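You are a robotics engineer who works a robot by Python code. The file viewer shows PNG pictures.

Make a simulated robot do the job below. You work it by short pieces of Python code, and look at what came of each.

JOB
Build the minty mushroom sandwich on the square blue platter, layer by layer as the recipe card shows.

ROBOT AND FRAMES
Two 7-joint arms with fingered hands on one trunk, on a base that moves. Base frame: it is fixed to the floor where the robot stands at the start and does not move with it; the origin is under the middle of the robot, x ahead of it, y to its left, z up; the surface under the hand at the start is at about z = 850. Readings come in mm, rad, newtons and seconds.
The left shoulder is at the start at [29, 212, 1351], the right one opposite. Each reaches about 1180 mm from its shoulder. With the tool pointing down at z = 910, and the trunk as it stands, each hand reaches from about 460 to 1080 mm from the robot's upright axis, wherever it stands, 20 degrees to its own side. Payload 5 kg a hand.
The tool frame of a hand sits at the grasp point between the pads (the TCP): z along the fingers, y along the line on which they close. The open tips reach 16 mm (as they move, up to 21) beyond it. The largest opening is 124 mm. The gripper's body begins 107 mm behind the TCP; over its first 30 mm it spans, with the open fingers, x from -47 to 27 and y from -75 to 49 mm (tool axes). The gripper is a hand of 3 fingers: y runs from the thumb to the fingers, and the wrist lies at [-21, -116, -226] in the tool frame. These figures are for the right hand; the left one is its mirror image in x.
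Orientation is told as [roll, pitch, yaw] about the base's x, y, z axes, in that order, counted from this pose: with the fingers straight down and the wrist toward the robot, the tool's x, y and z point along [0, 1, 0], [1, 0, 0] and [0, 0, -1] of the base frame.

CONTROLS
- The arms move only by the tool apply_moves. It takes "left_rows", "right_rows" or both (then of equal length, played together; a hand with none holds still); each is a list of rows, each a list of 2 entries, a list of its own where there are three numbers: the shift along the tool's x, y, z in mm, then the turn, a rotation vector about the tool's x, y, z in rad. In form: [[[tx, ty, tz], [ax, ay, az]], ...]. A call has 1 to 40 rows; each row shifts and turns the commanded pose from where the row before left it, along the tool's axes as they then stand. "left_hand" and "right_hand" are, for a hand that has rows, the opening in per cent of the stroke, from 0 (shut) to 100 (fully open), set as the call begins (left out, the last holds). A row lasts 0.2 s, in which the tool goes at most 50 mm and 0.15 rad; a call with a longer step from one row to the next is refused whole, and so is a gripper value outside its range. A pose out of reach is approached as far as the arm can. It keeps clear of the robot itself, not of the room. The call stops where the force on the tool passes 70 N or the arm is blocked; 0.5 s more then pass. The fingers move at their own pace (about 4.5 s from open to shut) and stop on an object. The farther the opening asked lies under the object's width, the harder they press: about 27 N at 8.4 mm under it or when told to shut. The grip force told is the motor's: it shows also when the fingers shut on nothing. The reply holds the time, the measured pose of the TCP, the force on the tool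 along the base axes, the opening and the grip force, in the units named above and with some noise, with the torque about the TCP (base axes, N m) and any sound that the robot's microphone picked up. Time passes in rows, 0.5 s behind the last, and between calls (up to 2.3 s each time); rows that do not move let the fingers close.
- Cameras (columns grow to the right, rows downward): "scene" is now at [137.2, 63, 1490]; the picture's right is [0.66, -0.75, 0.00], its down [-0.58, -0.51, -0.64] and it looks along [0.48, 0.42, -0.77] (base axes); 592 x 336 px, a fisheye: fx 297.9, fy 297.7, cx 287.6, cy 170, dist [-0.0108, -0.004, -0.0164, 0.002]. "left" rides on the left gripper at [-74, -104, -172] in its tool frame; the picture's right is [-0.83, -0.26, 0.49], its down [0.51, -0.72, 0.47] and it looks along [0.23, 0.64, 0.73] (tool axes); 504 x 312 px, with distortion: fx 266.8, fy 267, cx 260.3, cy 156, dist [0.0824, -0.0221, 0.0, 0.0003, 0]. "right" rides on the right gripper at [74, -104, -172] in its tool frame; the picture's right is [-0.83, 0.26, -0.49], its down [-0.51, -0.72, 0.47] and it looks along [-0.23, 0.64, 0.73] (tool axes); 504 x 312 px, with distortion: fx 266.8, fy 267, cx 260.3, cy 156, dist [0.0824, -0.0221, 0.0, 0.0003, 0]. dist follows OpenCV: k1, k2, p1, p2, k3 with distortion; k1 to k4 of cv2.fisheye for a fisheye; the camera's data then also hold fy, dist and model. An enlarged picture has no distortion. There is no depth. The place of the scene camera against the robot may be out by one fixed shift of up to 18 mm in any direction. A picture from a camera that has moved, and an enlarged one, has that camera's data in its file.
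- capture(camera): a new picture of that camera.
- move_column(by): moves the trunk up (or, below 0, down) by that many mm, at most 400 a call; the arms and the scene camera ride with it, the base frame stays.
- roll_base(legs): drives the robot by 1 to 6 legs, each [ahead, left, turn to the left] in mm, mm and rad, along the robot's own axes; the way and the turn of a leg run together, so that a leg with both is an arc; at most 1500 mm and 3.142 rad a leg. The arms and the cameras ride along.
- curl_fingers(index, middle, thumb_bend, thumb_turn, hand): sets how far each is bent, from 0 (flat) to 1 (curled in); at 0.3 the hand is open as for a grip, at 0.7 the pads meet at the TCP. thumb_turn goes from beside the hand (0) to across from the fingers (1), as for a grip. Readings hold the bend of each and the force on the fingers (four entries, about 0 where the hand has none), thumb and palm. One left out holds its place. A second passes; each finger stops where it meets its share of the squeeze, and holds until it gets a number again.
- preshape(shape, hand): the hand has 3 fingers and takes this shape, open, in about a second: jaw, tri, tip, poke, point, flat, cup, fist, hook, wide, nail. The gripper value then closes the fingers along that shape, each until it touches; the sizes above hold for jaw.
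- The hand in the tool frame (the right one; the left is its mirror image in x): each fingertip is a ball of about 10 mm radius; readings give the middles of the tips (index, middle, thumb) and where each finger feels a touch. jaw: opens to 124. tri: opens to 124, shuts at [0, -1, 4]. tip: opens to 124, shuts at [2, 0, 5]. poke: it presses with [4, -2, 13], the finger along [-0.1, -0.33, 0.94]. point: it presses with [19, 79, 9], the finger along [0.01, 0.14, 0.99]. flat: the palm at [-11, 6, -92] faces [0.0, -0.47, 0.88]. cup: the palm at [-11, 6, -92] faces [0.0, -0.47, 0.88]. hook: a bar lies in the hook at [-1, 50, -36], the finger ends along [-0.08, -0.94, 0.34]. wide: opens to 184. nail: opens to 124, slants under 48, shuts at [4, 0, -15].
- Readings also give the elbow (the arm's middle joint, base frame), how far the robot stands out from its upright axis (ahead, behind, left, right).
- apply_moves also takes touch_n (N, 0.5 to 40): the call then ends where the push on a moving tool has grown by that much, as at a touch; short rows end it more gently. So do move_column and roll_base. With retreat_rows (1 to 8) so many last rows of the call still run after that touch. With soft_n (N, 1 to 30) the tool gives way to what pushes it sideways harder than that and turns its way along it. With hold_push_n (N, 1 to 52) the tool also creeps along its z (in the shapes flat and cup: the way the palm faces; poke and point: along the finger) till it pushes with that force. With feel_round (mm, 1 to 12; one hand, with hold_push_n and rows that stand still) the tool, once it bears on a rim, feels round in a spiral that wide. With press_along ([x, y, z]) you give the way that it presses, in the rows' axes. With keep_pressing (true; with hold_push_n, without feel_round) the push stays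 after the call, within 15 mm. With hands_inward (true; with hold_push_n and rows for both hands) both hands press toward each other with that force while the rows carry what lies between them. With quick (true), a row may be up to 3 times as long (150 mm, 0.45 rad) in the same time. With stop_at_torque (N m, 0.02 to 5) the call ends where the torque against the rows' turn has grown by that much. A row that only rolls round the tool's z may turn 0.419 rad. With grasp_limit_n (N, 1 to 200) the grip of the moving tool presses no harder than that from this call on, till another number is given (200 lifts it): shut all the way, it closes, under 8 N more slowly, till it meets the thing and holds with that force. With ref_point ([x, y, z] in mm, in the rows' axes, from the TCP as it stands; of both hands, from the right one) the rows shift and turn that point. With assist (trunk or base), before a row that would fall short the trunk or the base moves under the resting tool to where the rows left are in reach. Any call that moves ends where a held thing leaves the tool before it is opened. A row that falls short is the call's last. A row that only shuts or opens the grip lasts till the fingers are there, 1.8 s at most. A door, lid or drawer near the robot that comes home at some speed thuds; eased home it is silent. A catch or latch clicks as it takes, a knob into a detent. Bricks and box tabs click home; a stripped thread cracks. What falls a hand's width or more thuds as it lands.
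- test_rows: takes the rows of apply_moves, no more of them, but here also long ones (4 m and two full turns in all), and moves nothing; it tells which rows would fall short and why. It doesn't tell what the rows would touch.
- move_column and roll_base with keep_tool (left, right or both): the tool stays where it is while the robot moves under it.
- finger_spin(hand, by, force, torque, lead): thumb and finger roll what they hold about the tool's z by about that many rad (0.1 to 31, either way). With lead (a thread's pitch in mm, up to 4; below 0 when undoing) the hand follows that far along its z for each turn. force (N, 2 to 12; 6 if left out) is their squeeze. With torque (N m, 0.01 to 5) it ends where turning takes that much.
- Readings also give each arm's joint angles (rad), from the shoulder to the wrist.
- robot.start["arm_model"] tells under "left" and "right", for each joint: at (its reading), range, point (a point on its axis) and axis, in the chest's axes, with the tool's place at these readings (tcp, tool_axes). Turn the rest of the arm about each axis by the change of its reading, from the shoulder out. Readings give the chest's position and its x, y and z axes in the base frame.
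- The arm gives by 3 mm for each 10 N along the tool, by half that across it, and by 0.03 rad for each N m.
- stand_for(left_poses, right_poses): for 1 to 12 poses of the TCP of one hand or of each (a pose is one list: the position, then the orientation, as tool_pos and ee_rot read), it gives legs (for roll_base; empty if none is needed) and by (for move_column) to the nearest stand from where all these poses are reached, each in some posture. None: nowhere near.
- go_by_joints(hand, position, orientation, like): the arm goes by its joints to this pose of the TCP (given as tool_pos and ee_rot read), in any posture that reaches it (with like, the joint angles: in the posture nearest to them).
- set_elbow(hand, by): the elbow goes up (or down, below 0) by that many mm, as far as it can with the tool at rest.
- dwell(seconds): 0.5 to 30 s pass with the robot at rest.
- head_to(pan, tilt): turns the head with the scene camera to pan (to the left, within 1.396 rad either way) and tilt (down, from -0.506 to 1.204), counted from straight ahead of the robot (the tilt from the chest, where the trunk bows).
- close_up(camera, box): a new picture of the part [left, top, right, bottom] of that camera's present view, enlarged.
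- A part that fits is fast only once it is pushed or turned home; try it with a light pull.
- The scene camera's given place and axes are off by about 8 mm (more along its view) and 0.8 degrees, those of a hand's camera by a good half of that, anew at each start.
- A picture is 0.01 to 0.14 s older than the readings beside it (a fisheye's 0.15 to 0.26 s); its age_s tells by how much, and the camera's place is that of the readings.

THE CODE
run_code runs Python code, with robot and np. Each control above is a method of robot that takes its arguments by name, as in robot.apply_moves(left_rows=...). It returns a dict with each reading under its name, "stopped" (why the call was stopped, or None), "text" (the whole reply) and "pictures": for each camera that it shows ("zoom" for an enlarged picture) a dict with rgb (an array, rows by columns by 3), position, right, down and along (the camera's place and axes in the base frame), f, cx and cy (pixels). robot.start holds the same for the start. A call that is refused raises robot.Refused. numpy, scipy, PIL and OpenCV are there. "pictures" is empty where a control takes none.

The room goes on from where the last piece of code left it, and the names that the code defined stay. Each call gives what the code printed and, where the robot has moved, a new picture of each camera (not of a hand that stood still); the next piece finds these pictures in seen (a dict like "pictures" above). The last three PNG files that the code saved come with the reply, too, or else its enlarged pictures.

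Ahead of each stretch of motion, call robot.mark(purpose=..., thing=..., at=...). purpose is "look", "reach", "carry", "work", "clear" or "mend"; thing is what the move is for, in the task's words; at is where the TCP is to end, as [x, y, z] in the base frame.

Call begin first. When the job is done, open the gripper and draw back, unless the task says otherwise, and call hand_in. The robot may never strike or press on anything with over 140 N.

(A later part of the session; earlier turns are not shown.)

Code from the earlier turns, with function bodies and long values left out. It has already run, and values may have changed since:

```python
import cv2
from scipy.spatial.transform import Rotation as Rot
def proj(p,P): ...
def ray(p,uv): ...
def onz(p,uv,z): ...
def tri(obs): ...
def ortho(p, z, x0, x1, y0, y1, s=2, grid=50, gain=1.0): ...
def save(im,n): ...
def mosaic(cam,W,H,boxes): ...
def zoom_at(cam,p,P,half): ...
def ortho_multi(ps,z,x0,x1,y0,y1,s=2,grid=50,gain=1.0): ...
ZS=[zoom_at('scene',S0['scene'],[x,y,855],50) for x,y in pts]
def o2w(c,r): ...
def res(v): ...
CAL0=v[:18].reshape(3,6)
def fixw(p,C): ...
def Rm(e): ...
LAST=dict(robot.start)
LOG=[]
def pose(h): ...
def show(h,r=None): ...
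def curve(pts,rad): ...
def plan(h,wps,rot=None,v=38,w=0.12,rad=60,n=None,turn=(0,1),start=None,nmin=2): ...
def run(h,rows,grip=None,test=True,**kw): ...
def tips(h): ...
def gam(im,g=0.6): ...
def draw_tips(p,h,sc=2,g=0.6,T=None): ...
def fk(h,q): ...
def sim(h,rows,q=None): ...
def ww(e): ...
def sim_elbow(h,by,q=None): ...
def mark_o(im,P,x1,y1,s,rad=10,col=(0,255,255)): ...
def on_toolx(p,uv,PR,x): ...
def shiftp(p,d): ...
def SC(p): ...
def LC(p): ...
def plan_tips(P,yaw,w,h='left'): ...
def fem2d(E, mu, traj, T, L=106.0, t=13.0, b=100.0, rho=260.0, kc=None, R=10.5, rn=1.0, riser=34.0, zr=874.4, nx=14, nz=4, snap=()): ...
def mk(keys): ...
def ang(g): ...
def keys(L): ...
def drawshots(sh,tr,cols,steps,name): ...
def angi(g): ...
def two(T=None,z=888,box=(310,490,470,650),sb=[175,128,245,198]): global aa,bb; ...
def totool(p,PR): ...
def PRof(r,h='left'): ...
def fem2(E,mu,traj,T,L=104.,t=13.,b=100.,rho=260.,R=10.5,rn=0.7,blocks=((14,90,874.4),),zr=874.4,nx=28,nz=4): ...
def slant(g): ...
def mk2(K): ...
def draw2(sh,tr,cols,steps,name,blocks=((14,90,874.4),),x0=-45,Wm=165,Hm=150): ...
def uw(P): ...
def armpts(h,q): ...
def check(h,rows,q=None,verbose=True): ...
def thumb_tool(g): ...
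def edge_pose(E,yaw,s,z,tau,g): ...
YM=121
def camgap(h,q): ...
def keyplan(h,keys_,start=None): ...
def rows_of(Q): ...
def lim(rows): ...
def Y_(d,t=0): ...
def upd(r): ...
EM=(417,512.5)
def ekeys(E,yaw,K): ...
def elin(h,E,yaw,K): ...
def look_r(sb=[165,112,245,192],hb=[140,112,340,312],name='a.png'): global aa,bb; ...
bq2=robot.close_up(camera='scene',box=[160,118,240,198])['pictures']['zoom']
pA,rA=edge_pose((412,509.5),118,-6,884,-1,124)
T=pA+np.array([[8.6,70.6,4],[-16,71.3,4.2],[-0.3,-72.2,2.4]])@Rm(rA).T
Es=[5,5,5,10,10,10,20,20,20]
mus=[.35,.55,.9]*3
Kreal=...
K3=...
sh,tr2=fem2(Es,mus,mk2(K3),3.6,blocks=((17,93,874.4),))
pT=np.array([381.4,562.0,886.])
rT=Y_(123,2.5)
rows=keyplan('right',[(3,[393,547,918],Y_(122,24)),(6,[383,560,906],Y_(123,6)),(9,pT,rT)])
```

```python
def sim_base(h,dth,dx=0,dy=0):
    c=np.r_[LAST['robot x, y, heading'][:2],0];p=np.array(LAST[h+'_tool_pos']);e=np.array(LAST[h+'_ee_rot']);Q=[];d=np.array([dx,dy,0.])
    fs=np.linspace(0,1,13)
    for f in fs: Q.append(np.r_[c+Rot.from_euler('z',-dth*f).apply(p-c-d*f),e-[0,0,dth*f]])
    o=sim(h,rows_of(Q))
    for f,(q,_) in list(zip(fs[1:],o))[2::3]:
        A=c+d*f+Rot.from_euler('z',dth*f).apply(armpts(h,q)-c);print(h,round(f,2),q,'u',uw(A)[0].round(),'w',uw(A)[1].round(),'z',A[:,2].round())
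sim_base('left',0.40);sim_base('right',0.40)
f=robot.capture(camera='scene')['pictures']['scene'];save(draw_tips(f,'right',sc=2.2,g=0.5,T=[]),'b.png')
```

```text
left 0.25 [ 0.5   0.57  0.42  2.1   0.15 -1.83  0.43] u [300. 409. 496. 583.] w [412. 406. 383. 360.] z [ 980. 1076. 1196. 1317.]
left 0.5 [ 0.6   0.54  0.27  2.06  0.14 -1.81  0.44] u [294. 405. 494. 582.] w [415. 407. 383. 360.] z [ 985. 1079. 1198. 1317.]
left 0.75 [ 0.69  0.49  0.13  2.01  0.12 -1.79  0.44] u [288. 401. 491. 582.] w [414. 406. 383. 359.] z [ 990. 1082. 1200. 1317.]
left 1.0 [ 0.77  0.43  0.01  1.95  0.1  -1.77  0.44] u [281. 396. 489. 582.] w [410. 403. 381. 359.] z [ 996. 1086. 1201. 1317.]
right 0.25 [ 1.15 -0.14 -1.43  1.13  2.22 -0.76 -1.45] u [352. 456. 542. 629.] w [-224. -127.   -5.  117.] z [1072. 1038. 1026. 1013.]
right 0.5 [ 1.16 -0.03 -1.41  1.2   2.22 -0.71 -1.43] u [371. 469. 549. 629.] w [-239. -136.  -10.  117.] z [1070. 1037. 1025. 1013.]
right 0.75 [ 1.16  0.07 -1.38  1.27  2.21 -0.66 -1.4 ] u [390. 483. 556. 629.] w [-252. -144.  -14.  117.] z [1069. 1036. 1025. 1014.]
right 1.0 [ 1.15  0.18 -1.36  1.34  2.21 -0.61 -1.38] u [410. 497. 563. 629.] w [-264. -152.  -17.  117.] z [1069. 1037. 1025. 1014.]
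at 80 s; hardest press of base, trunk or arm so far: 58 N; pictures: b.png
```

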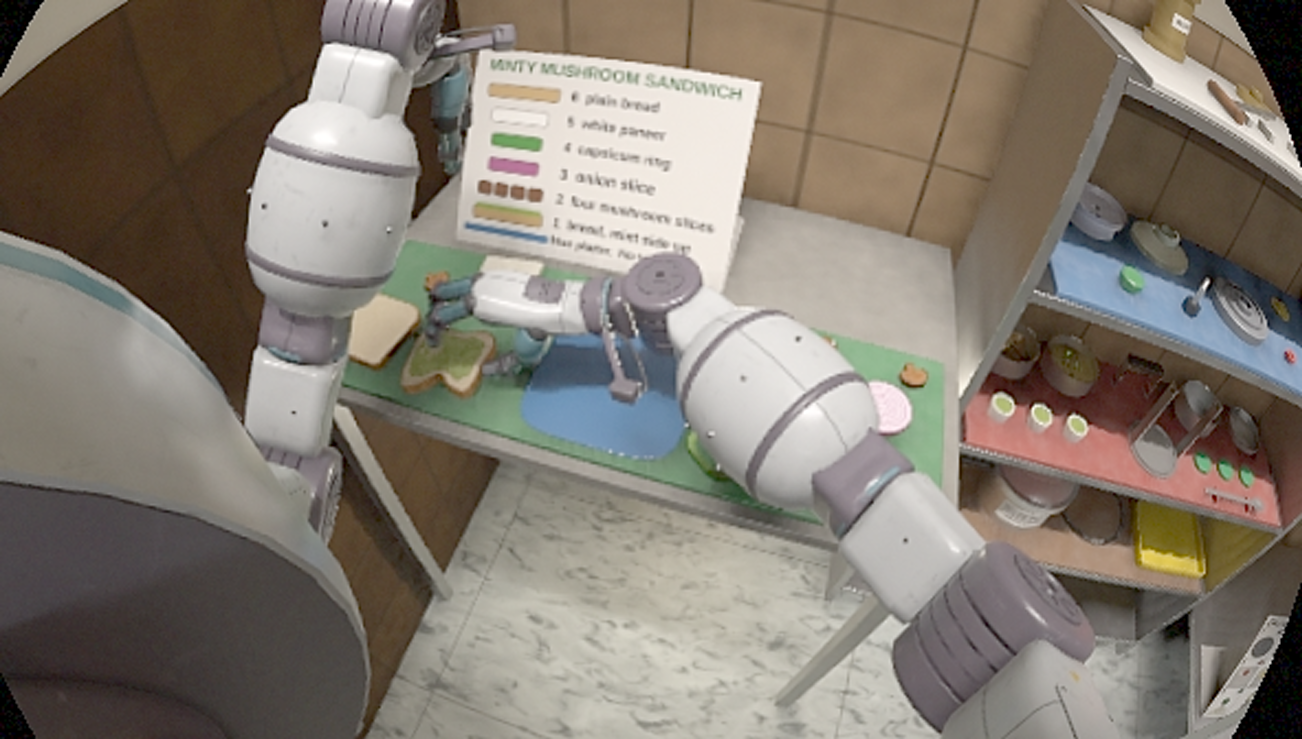

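```python
robot.mark(purpose='mend',thing='bread with mint side up',at=[381,562,879])
r=run('right',keyplan('right',[(2,[393,547,924],Y_(122,28)),(5,[387,556,920],Y_(123,13))]),grip=100);print(tips('right'))
SB=[robot.close_up(camera='scene',box=[140,90,260,210])['pictures']['zoom']];H0=list(LAST['robot x, y, heading'])
r=upd(robot.roll_base(legs=[[0,0,0.40]],keep_tool='both'));LOG.append(r);show('left');show('right');print(r['text'][-480:])
```

```text
t 81.9 stopped None {'tool_pos': [386.1, 555.0, 919.8], 'ee_rot': [0.001, -0.231, 2.149], 'force': [0.2, -0.2, -0.4], 'ft_torque': [-0.01, -0.03, 0.01], 'gripper_width': 117.4, 'grasp_force': 0.1, 'shape': 'jaw', 'bend': [0.3, 0.3, 0.34, 0.98], 'finger forces': [0.0, 0.1, 0.0, 0.0, 0.1, 0.1], 'fingertips': [[9.6, 71.2, 3.6], [-15.7, 70.5, 5.2], [-0.3, -71.3, 2.1]], 'joint angles': [1.389, -0.374, -1.649, 1.075, 1.888, -0.833, -0.97], 'elbow': [423.6, -3.7, 1176.5]} []
[[339.73 608.48 932.61]
 [361.08 622.05 930.86]
 [424.02 497.44 901.43]]
t 85.8 stopped None {'tool_pos': [509.2, 651.4, 1108.3], 'ee_rot': [0.0, -0.142, 0.86], 'force': [0.3, 0.8, 0.5], 'ft_torque': [-0.02, 0.04, -0.03], 'gripper_width': 62.4, 'grasp_force': 0.1, 'shape': 'jaw', 'bend': [0.5, 0.5, 0.5, 1.0], 'finger forces': [0.1, 0.1, 0.0, 0.0, 0.0, 0.0], 'fingertips': [[-7.3, 40.9, 4.9], [15.8, 40.7, 5.1], [0.3, -41.9, 4.4]], 'joint angles': [0.764, 0.422, 0.016, 1.957, 0.094, -1.77, 0.428], 'elbow': [101.4, 484.6, 994.5]} []
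  elbow w 406
t 85.8 stopped None {'tool_pos': [388.7, 553.2, 920.0], 'ee_rot': [-0.001, -0.228, 2.144], 'force': [-1.0, -0.2, 0.2], 'ft_torque': [0.0, -0.02, -0.02], 'gripper_width': 117.4, 'grasp_force': 0.1, 'shape': 'jaw', 'bend': [0.3, 0.3, 0.34, 0.98], 'finger forces': [0.1, 0.1, 0.0, 0.0, 0.0, 0.1], 'fingertips': [[9.6, 71.2, 3.6], [-15.7, 70.5, 5.2], [-0.5, -73.5, 2.6]], 'joint angles': [1.471, 0.07, -1.637, 1.354, 1.803, -0.663, -0.73], 'elbow': [522.9, -8.5, 1192.8]} []
.2], [-0.5, -73.5, 2.6]]
right_joint angles: [1.471, 0.07, -1.637, 1.354, 1.803, -0.663, -0.73]
right_elbow: [522.9, -8.5, 1192.8]
trunk travel left (down, up): [-535.0, 29.0]
robot x, y, heading: [-2.0, -3.2, 0.392]
stands out: [789.0, 260.0, 488.0, 290.0]
chest position: [7.4, 3.7, 1356.0]
chest axes: [[0.8985, 0.3733, -0.2307], [-0.3837, 0.9235, -0.0001], [0.2131, 0.0886, 0.973]]
head pan, tilt: [0.726, 0.88]
hardest press of base, trunk or arm so far: 58 N
stops so far: 1
at 86 s; hardest press of base, trunk or arm so far: 58 N; pictures: scene, right, left, 213_zoom.png
```

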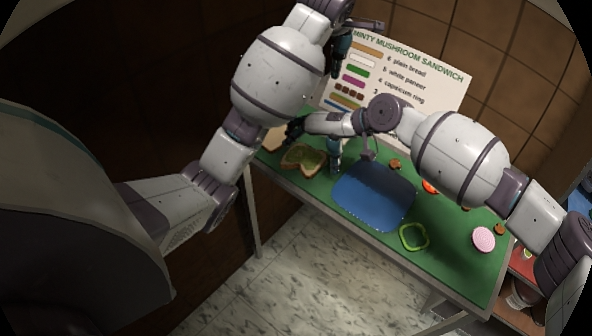

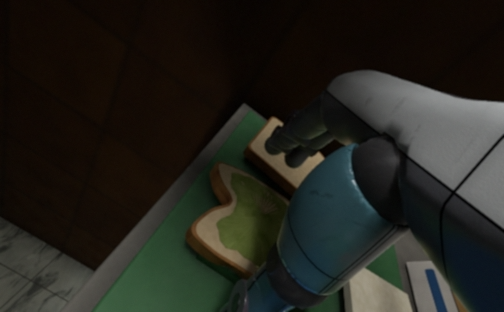

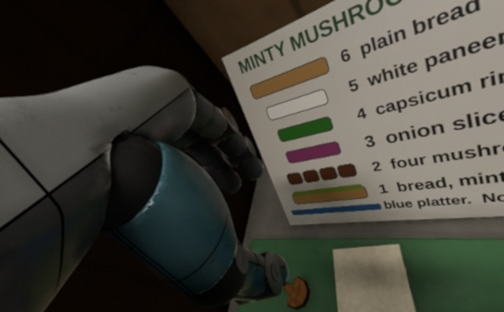

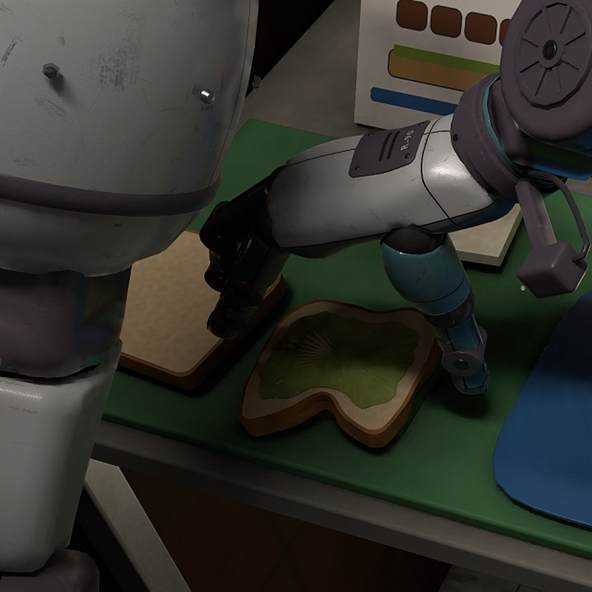

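```python
SC0=SC
Rz_=Rot.from_euler('z',0.390)
CAL1=np.r_[Rz_.apply(CAL0[0,:3]+[3.6,1.5,-6.9]),Rz_.apply(CAL0[0,3:])]
def SC(p): return fixw(p,CAL1)
SN=seen['scene']
def szoom(P,half): return zoom_at('scene',SN,P,half)
ZN=[szoom([x,y,875],50) for x,y in[(370,600),(500,430),(620,440),(520,260),(720,150)]]
aq=robot.close_up(camera='right',box=[140,112,340,312])['pictures']['zoom']
A=ortho_multi([SC0(p) for p in ZS],873,280,830,60,720,1.8,grid=50,gain=1.6);B=ortho_multi([SC(p) for p in ZN],873,280,830,60,720,1.8,grid=50,gain=1.6)
A0=ortho_multi([SC0(p) for p in ZS],873,280,830,60,720,1.8,grid=0,gain=1.6)
ed=cv2.Canny(cv2.GaussianBlur(A0,(3,3),0),60,140);B[ed>0]=(255,255,0);save(B,'b.png')
save(np.hstack([mark_o(ortho_multi([q],884,290,490,470,680,3,grid=20,gain=2.5),tips('right'),490,680,3) for q in (aq,SC(ZN[0]),SC0(SB[0]))]),'c.png')
save(draw_tips(SC(ZN[0]),'right',sc=1.8),'a.png')
```

```text
at 88 s; hardest press of base, trunk or arm so far: 58 N; pictures: b.png, c.png, a.png
```

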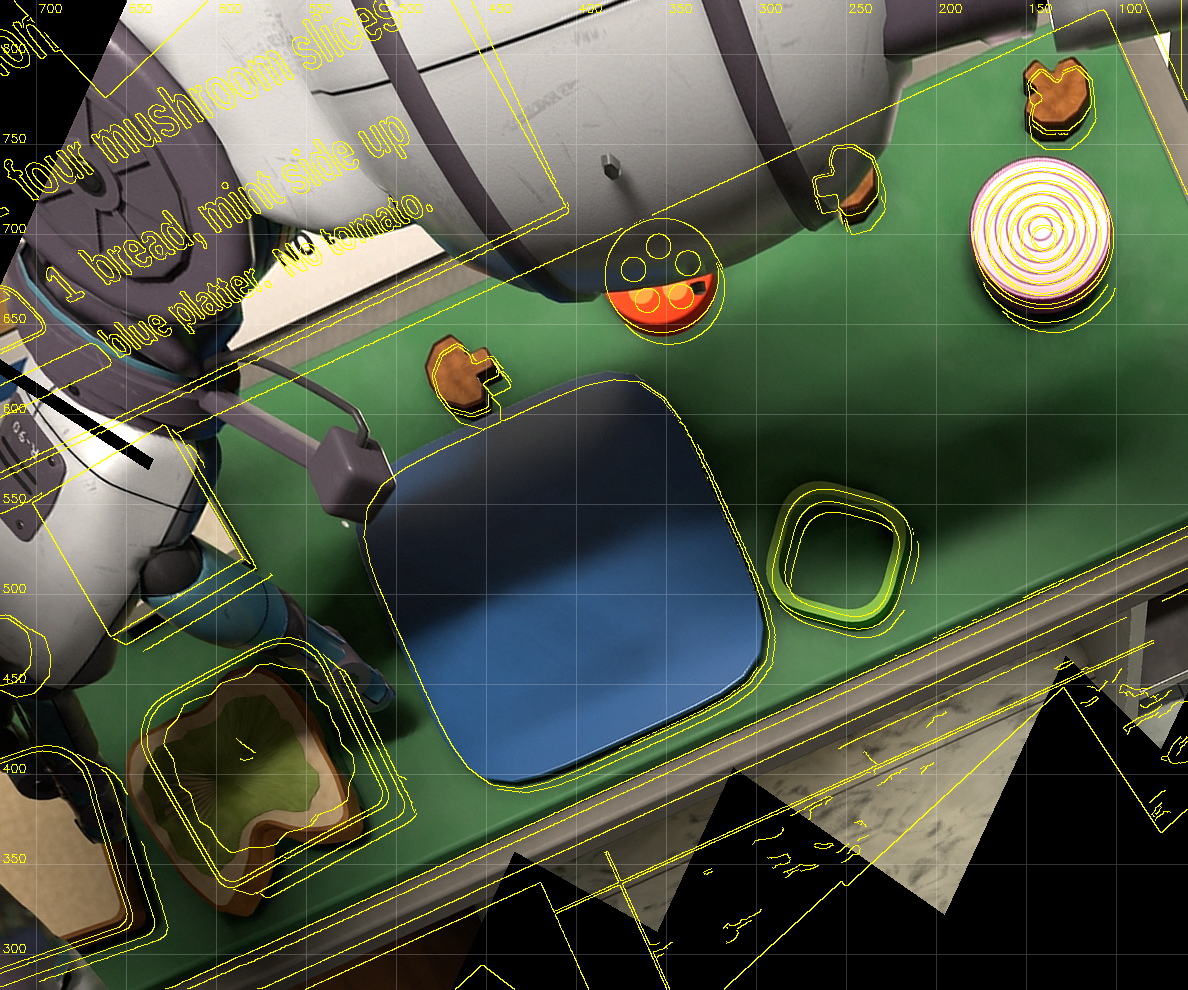

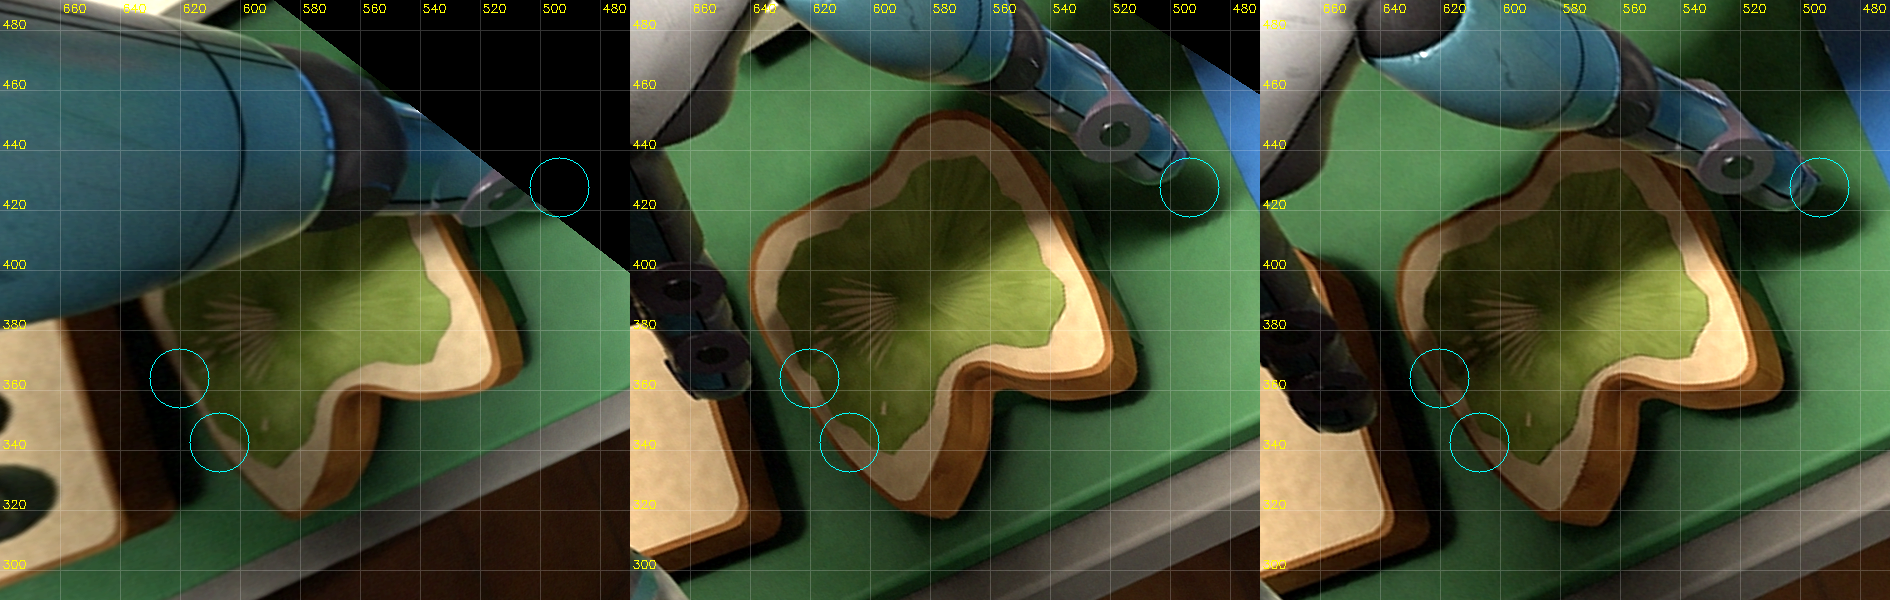

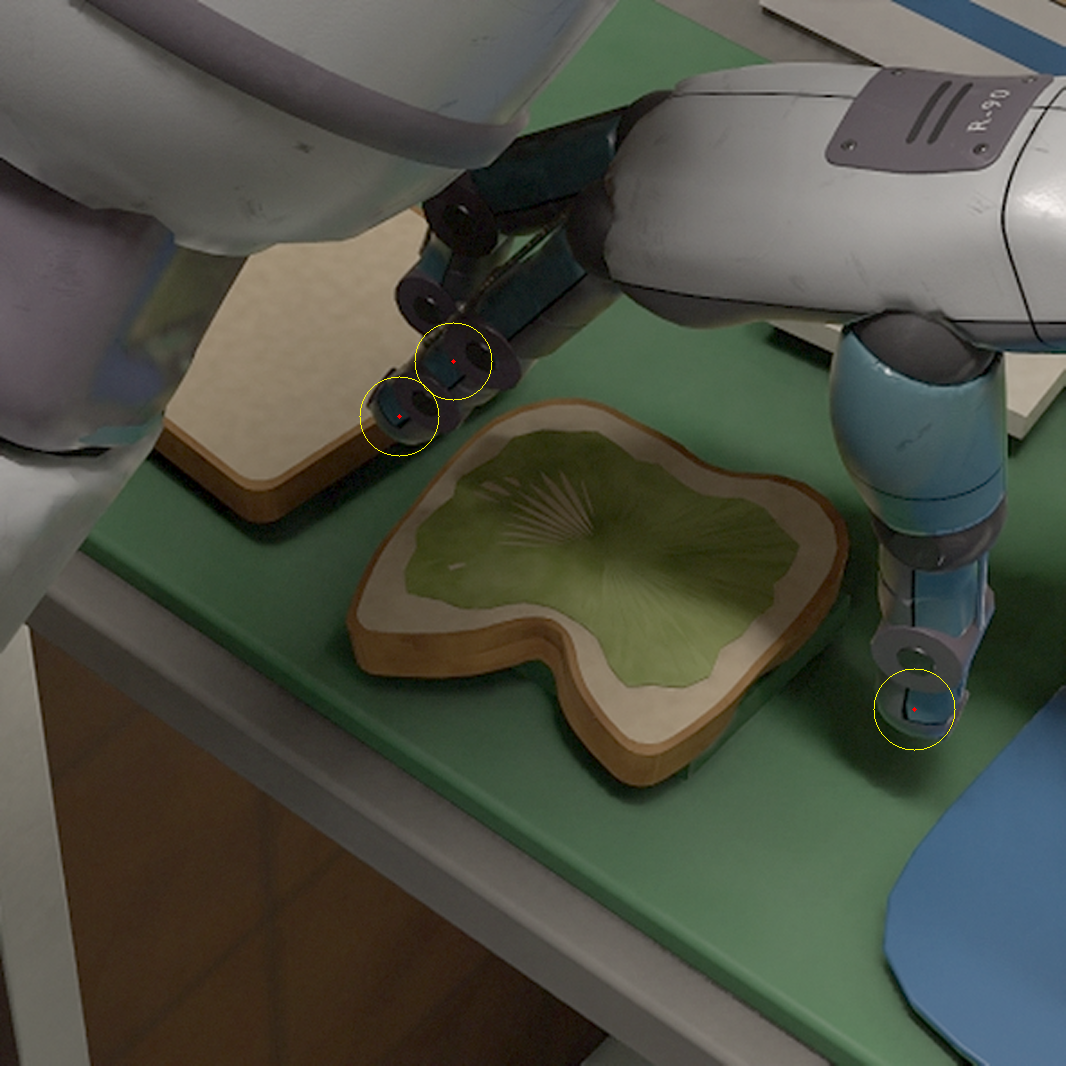

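```python
CAL1[:3]+=[-2.8,-2.2,0]
def look_r(P=None,half=38,hb=[140,112,340,312],name='a.png'):
    global aa,bb
    bb=szoom(pose('right')[0] if P is None else P,half);aa=robot.close_up(camera='right',box=hb)['pictures']['zoom']
    A=draw_tips(aa,'right',sc=2.4,T=[]);B=cv2.resize(gam(bb['rgb']),(A.shape[0],A.shape[0]),interpolation=cv2.INTER_CUBIC)
    save(np.hstack([B,A[:,200:1010]]),name)
r=run('right',keyplan('right',[(3,[383.5,562.5,906],Y_(123,5)),(6,[382.7,564,886],Y_(123,3))]));print(tips('right'))
p,_=pose('right')
r=run('right',plan('right',[p+[0,0,-12]],n=5),touch_n=1.5,test=False);print(tips('right'))
look_r()
```

```text
t 92.0 stopped None {'tool_pos': [384.0, 564.3, 885.8], 'ee_rot': [0.004, -0.053, 2.143], 'force': [-0.7, -0.2, -0.1], 'ft_torque': [0.03, -0.04, 0.01], 'gripper_width': 117.4, 'grasp_force': 0.2, 'shape': 'jaw', 'bend': [0.3, 0.3, 0.34, 0.98], 'finger forces': [0.0, 0.0, 0.0, 0.0, 0.1, 0.0], 'fingertips': [[9.6, 71.2, 3.6], [-15.7, 70.5, 5.2], [-0.5, -73.5, 2.6]], 'joint angles': [1.482, -0.035, -1.682, 1.251, 1.684, -0.768, -0.616], 'elbow': [508.8, 37.0, 1202.7]} []
[[337.32 619.03 886.02]
 [358.91 632.21 884.28]
 [424.08 502.98 879.31]]
t 93.6 stopped stopped in row 5 (right hand): the force on the tool changed by as much as was asked; the commanded pose now lies on the row's line, as far along as the tool got {'tool_pos': [382.1, 562.4, 878.2], 'ee_rot': [0.001, -0.053, 2.144], 'force': [0.6, 0.1, 0.8], 'ft_torque': [0.01, 0.02, -0.04], 'gripper_width': 117.4, 'grasp_force': 0.1, 'shape': 'jaw', 'bend': [0.3, 0.3, 0.34, 0.98], 'finger forces': [0.0, 0.0, 0.0, 0.0, 0.4, 0.1], 'fingertips': [[9.6, 71.2, 3.6], [-15.7, 70.5, 5.2], [-0.5, -73.5, 2.6]], 'joint angles': [1.435, -0.033, -1.63, 1.246, 1.621, -0.803, -0.616], 'elbow': [495.7,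 29.5, 1176.6]} []
[[335.37 617.09 878.39]
 [356.96 630.29 876.73]
 [422.25 501.12 871.71]]
at 94 s; hardest press of base, trunk or arm so far: 58 N; pictures: scene, right, a.png
```

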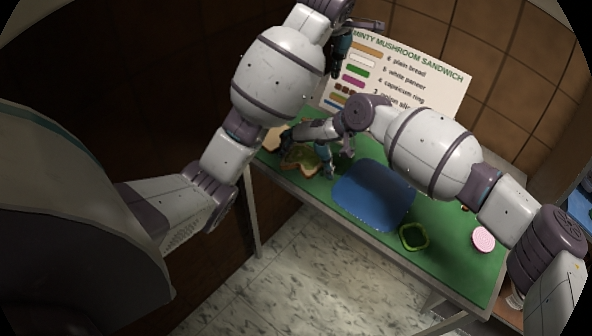

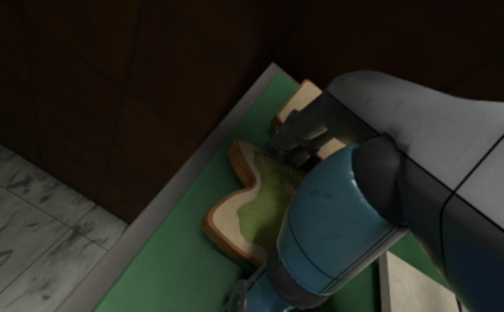

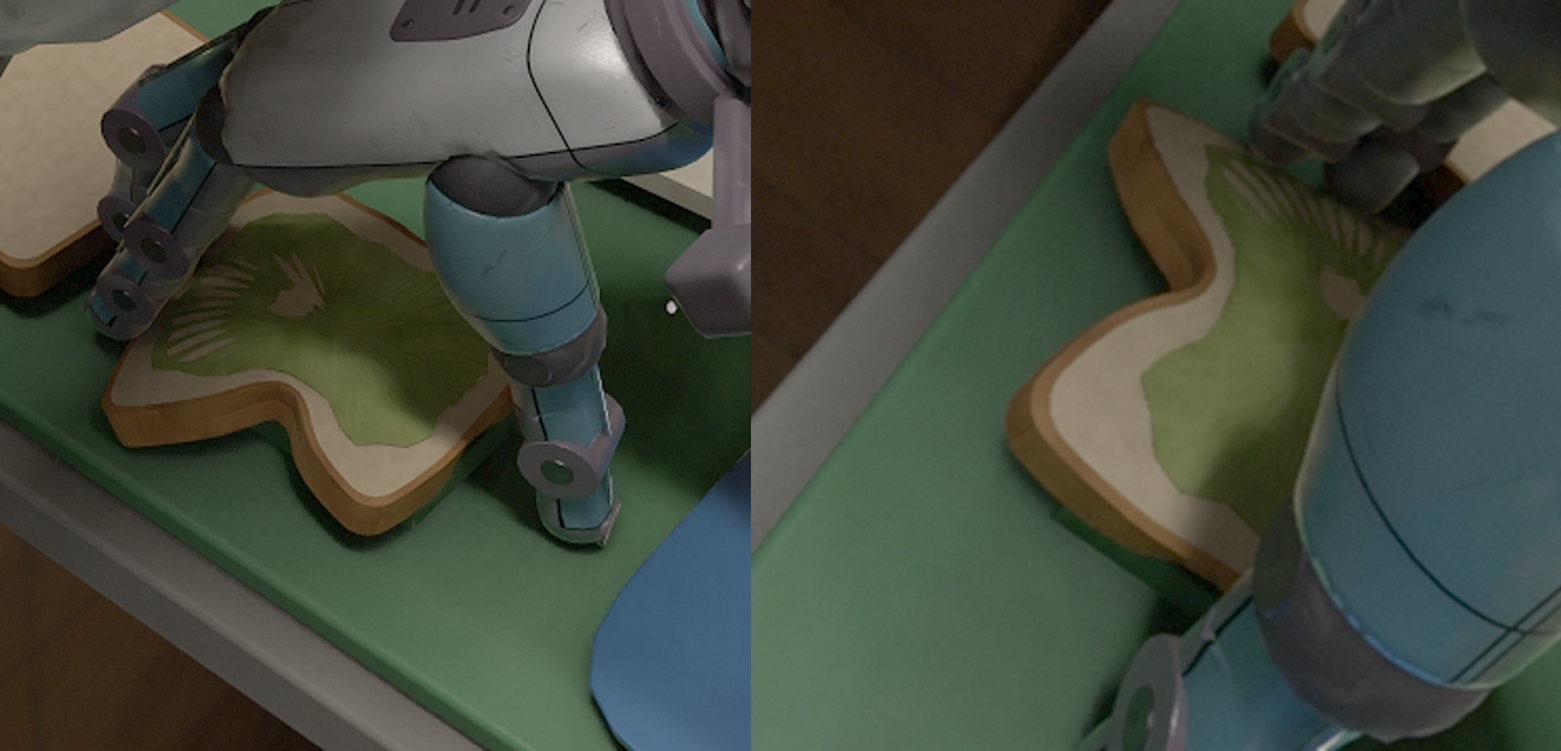

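```python
p,_=pose('right');d=np.array([np.cos(np.radians(-55)),np.sin(np.radians(-55)),0])
r=run('right',plan('right',[p+12.5*d+[0,0,3.0]],Y_(123,4.5),n=5),grip=84);print(tips('right'))
look_r()
save(np.hstack([mark_o(ortho_multi([q],886,290,490,470,680,3.5,grid=20,gain=2.5),tips('right'),490,680,3.5) for q in (aa,SC(bb))]),'c.png')
```

```text
t 97.4 stopped None {'tool_pos': [392.5, 551.8, 881.3], 'ee_rot': [0.0, -0.072, 2.151], 'force': [0.0, 1.7, 3.1], 'ft_torque': [-0.12, -0.06, -0.03], 'gripper_width': 102.0, 'grasp_force': 0.0, 'shape': 'jaw', 'bend': [0.35, 0.38, 0.39, 0.99], 'finger forces': [0.0, 0.0, 0.0, 0.0, 2.4, 0.0], 'fingertips': [[8.0, 61.4, 6.6], [-14.8, 59.8, 4.4], [0.0, -52.7, 5.0]], 'touch': [None, None, [4.5, -60.5, 16.3]], 'joint angles': [1.428, 0.0, -1.611, 1.271, 1.632, -0.805, -0.646], 'elbow': [504.8, 16.8, 1174.2]} []
[[351.98 599.03 879.13]
 [372.01 610.06 881.21]
 [421.12 508.14 872.52]]
at 98 s; hardest press of base, trunk or arm so far: 58 N; pictures: scene, right, a.png, c.png
```

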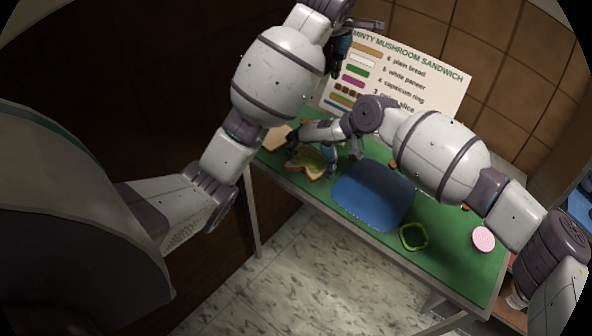

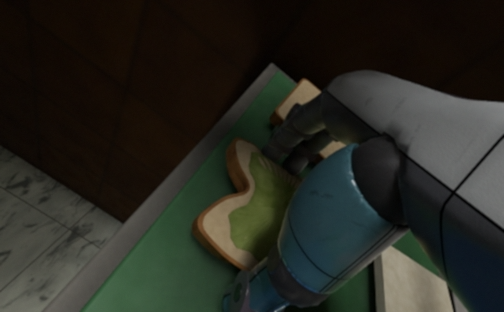

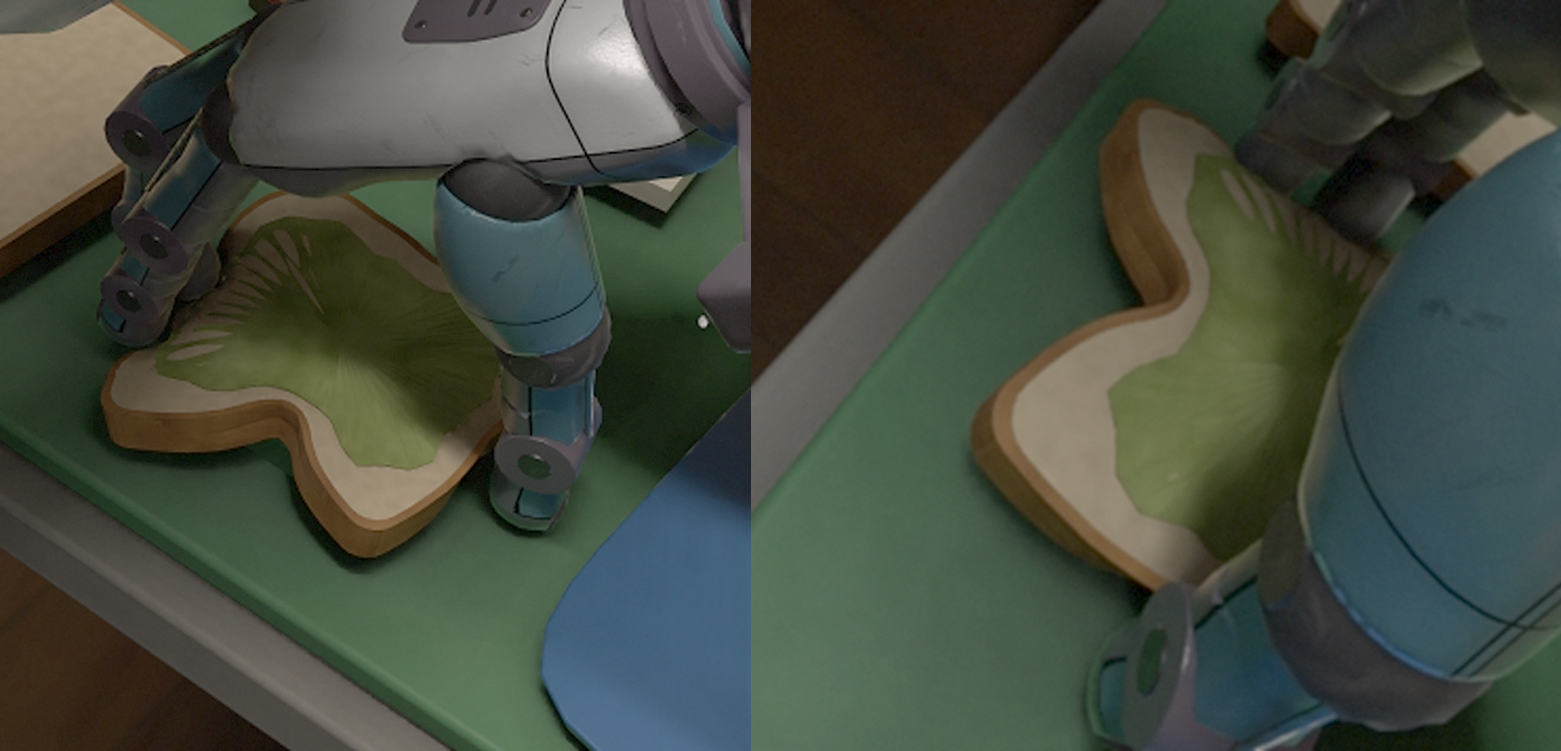

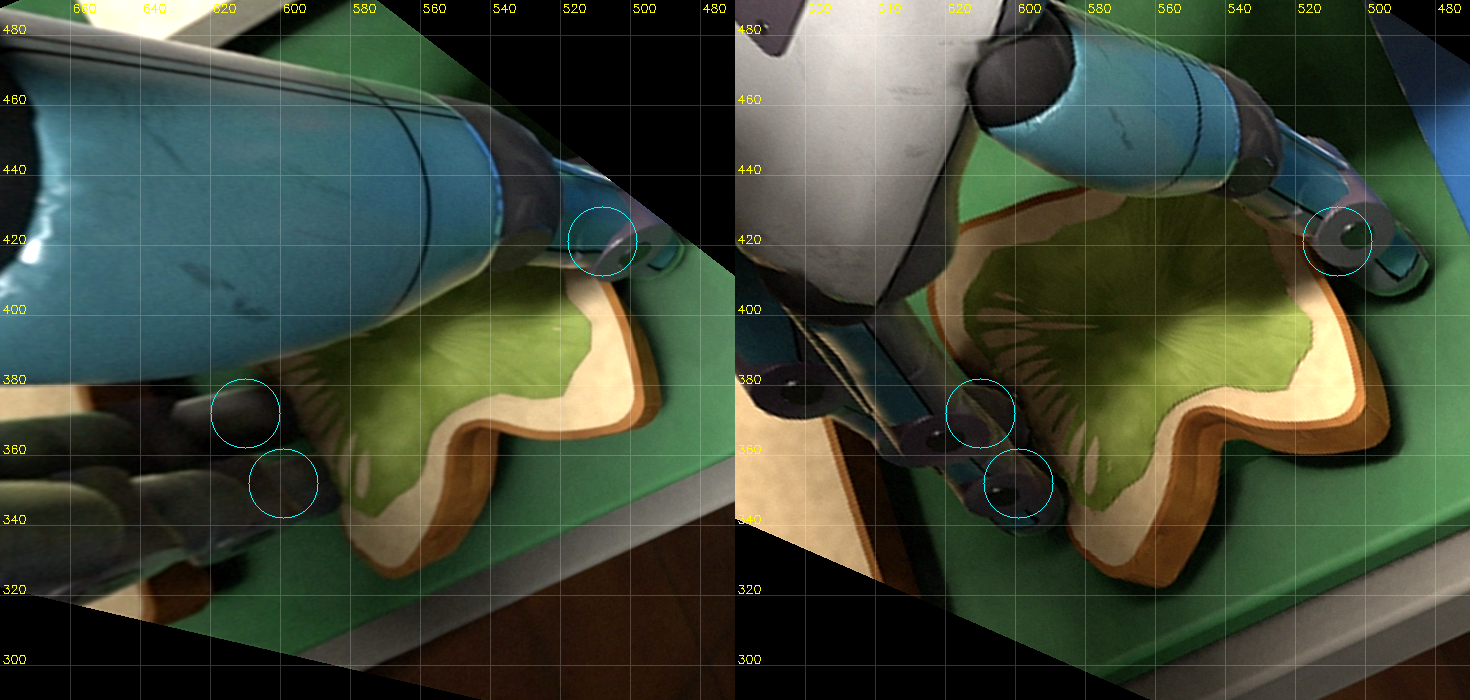

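```python
EM=(416.2,515.7);YM=123
rows=keyplan('right',ekeys(EM,YM,[(4,-13,873.0,12,124),(6,-7,872.8,15,124),(11,0,874.2,42,124)]));print(lim(rows));check('right',rows)
r=run('right',rows,grip=100);print(tips('right'))
look_r(P=[400,545,890],half=32,hb=[150,172,290,312])
```

```text
(np.float64(8.5), np.float64(0.124))
right 11 rows; max w elbow/fore/mid/wrist [-182.  -59.   84.  227.] end w [-228. -120.    8.  135.] min y [-59.  77. 226. 374.] min z [1033. 1010. 1013. 1016.] max u [470. 541. 582. 639.] 
   end q [ 1.05  0.1  -1.18  1.29  2.04 -0.75 -1.33] max|q6| 0.79 elbow [ 443.  -59. 1033.]
t 100.3 stopped None {'tool_pos': [386.4, 560.3, 924.8], 'ee_rot': [0.001, -0.733, 2.147], 'force': [0.4, -0.9, 2.4], 'ft_torque': [-0.15, -0.09, 0.0], 'gripper_width': 121.7, 'grasp_force': 0.0, 'shape': 'jaw', 'bend': [0.3, 0.3, 0.32, 0.97], 'finger forces': [0.0, 0.0, 0.1, 0.0, 2.4, 0.0], 'fingertips': [[9.0, 70.9, 3.4], [-15.1, 71.7, 3.7], [0.0, -72.3, 1.0]], 'touch': [None, None, [5.0, -83.6, 8.8]], 'joint angles': [1.044, 0.096, -1.171, 1.286, 2.033, -0.757, -1.333], 'elbow': [441.9, -59.6, 1030.6]} []
[[348.91 601.48 969.72]
 [368.67 615.29 970.01]
 [415.31 515.8  875.68]]
at 100 s; hardest press of base, trunk or arm so far: 58 N; pictures: scene, right, a.png
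```

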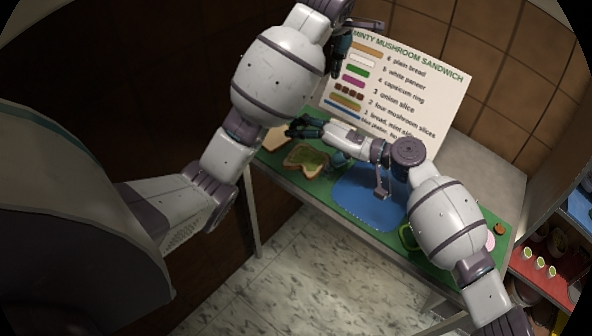

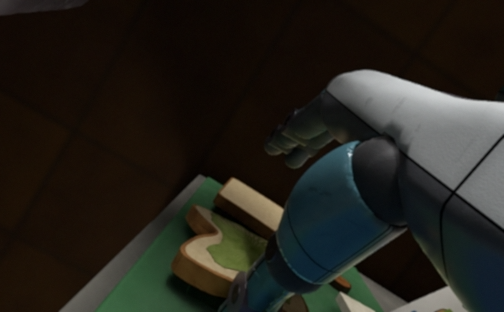

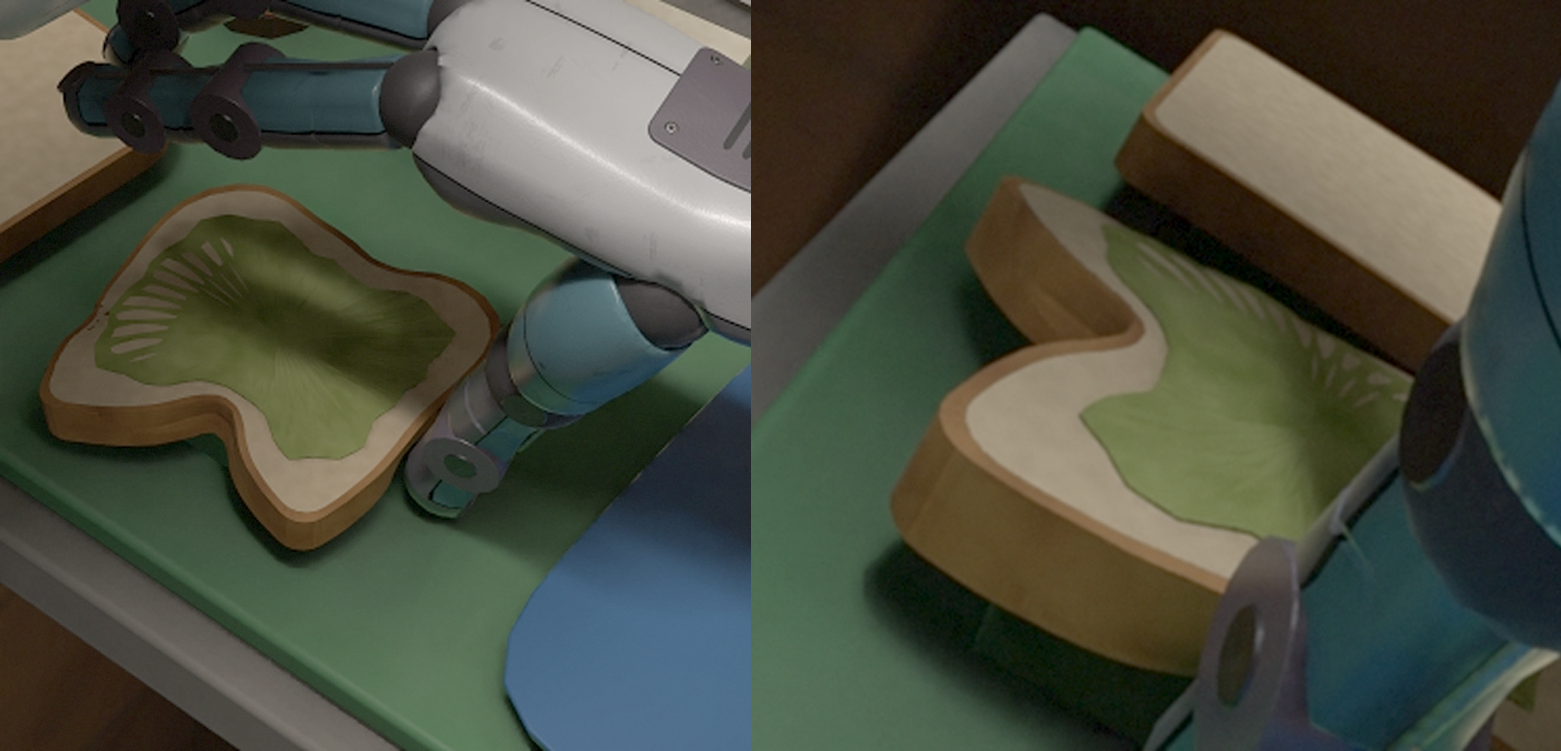

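```python
r=run('right',elin('right',EM,YM,[(0,0,874.2,42,124),(4,2.5,877.2,42,90)]),grip=73);print(tips('right'))
look_r(P=[400,545,890],half=32,hb=[150,172,290,312],name='b.png')
r=run('right',elin('right',EM,YM,[(0,2.5,877.2,42,90),(4,4,880,42,56)]),grip=45);print(tips('right'))
look_r(P=[400,545,890],half=32,hb=[150,172,290,312])
```

```text
t 101.6 stopped None {'tool_pos': [392.7, 551.0, 916.3], 'ee_rot': [-0.001, -0.734, 2.147], 'force': [-0.4, -0.7, 0.6], 'ft_torque': [-0.01, -0.01, -0.02], 'gripper_width': 93.7, 'grasp_force': 0.1, 'shape': 'jaw', 'bend': [0.39, 0.4, 0.4, 0.99], 'finger forces': [0.0, 0.1, 0.1, 0.1, 0.0, 0.0], 'fingertips': [[8.0, 56.8, 5.4], [-16.4, 56.3, 4.3], [-0.1, -56.5, 4.2]], 'joint angles': [1.028, 0.108, -1.159, 1.286, 2.039, -0.77, -1.353], 'elbow': [443.1, -67.9, 1025.4]} []
[[361.04 585.05 950.33]
 [382.12 597.4  950.83]
 [414.11 518.24 875.34]]
t 103.0 stopped None {'tool_pos': [399.0, 541.4, 906.7], 'ee_rot': [0.001, -0.734, 2.145], 'force': [0.7, -0.7, -0.5], 'ft_torque': [-0.01, 0.01, -0.03], 'gripper_width': 55.2, 'grasp_force': 0.0, 'shape': 'jaw', 'bend': [0.52, 0.52, 0.52, 1.0], 'finger forces': [0.1, 0.0, 0.1, 0.0, 0.1, 0.0], 'fingertips': [[7.5, 36.6, 5.6], [-14.5, 37.3, 4.9], [-0.3, -40.4, 3.7]], 'joint angles': [1.021, 0.126, -1.161, 1.285, 2.058, -0.777, -1.379], 'elbow': [441.6, -77.1, 1024.1]} []
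[[375.9  563.29 927.06]
 [394.34 575.29 928.04]
 [414.2  518.46 876.89]]
at 103 s; hardest press of base, trunk or arm so far: 58 N; pictures: scene, right, b.png, a.png
```

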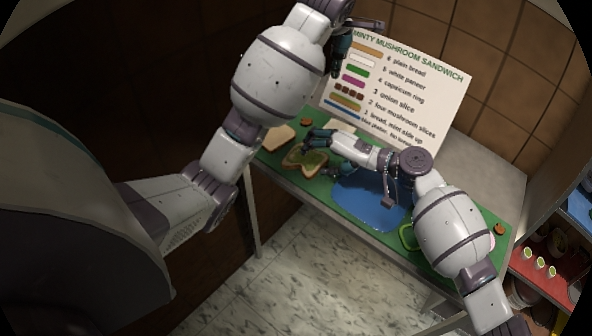

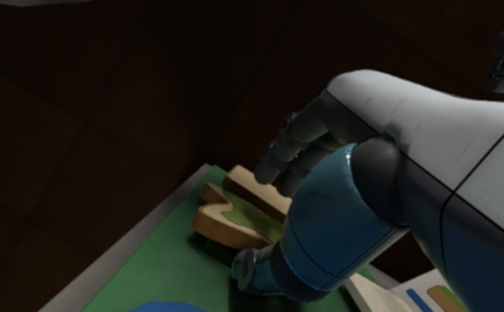

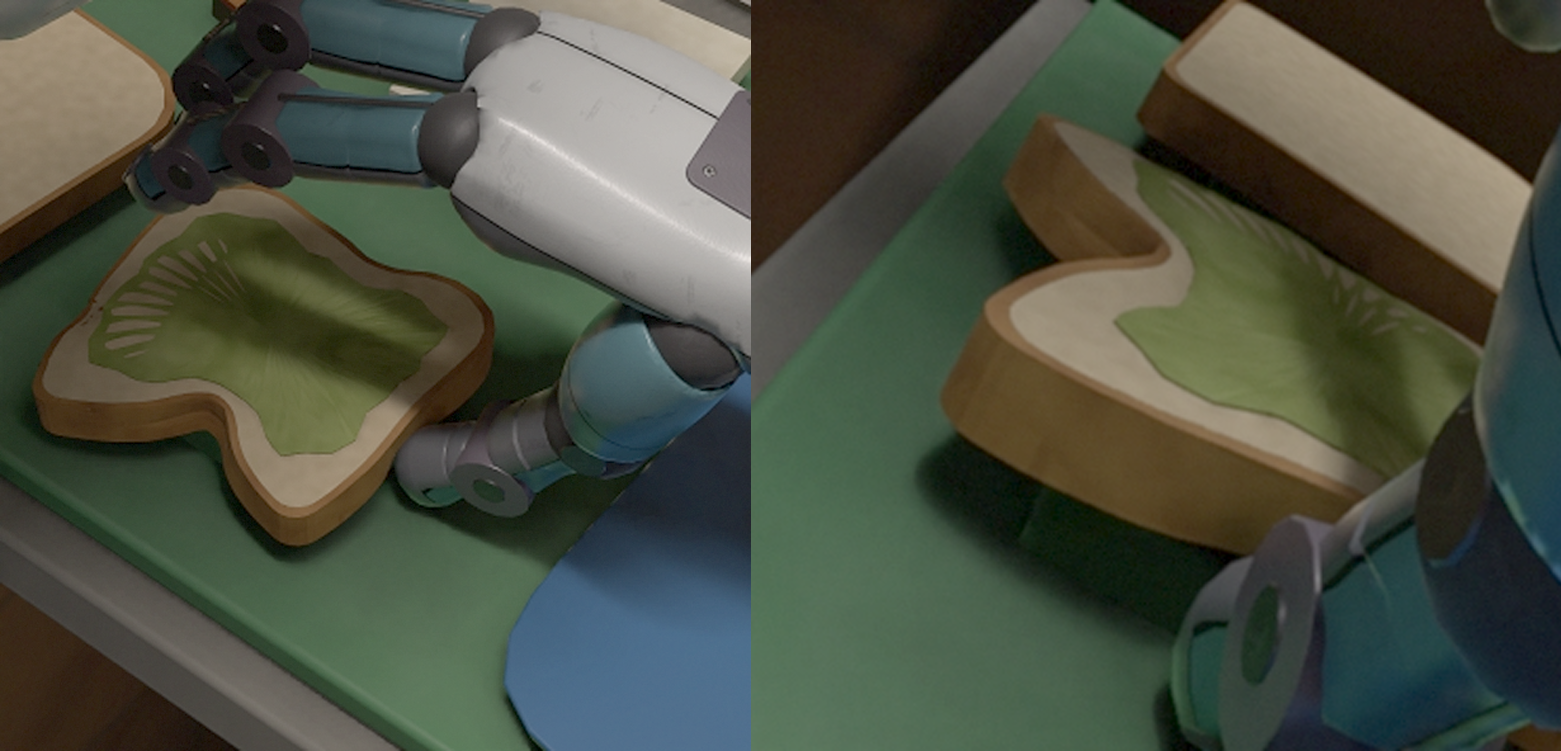

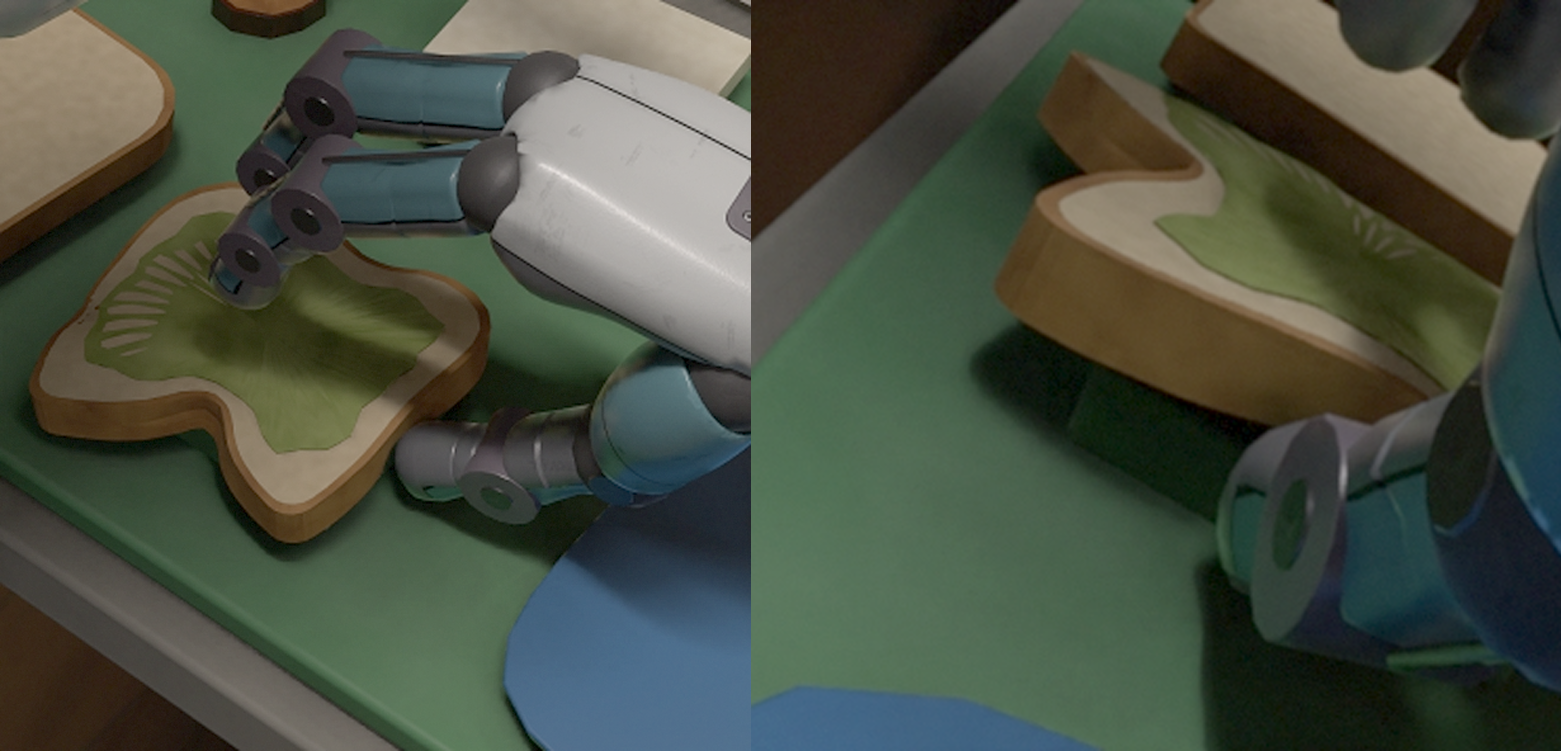

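```python
dY=np.array([np.cos(np.radians(YM)),np.sin(np.radians(YM)),0]);lY=np.array([-dY[1],dY[0],0]);th=tips('right')[2]
def rel(X): return np.round([(X-th)@dY,(X-th)@lY,X[2]-th[2]],1)
for hh,ss in [((604,218),(272,450)),((694,283),(353,436)),((744,297),(358,412))]:
    X,e=tri([(aa,np.array(hh)/2.4),(SC(bb),np.array(ss)*592/751)]);print(X,rel(X),np.round(e,1))
def onplane(p,uv,l):
    d=ray(p,uv)[0];t=(l-(p['position']-th)@lY)/(d@lY);return p['position']+t*d
def section(p,uvs,col,im):
    for uv in uvs:
        A,B=[rel(onplane(p,uv,l)) for l in(-6,14)]
        cv2.line(im,(int(300+A[0]*8),int(400-A[2]*8)),(int(300+B[0]*8),int(400-B[2]*8)),col,1)
im=np.full((520,700,3),255,np.uint8);cv2.circle(im,(300,400),88,(0,0,0),1);cv2.line(im,(300,400),(int(300+400*np.cos(.733)),int(400-400*np.sin(.733))),(0,160,0),1)
section(SC(bb),[np.array(u)*592/751 for u in[(397,418),(402,433)]],(255,0,0),im)
section(aa,[np.array(u)/2.4 for u in[(800,352),(770,418)]],(0,0,255),im);save(im,'c.png')
save(draw_tips(SC(bb),'right',sc=3,g=0.5)[700:1400,600:1500],'b.png');save(draw_tips(aa,'right',sc=2.4,g=0.5),'a.png')
```

```text
[369.53 533.9  887.34] [37.3 29.1 10.5] [0.9 0.9]
[389.13 525.13 892.47] [19.2 17.4 15.6] [1.3 1.3]
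[394.33 531.91 892.86] [22.1  9.3 16. ] [1.3 1.3]
at 103 s; hardest press of base, trunk or arm so far: 58 N; pictures: c.png, b.png, a.png
```

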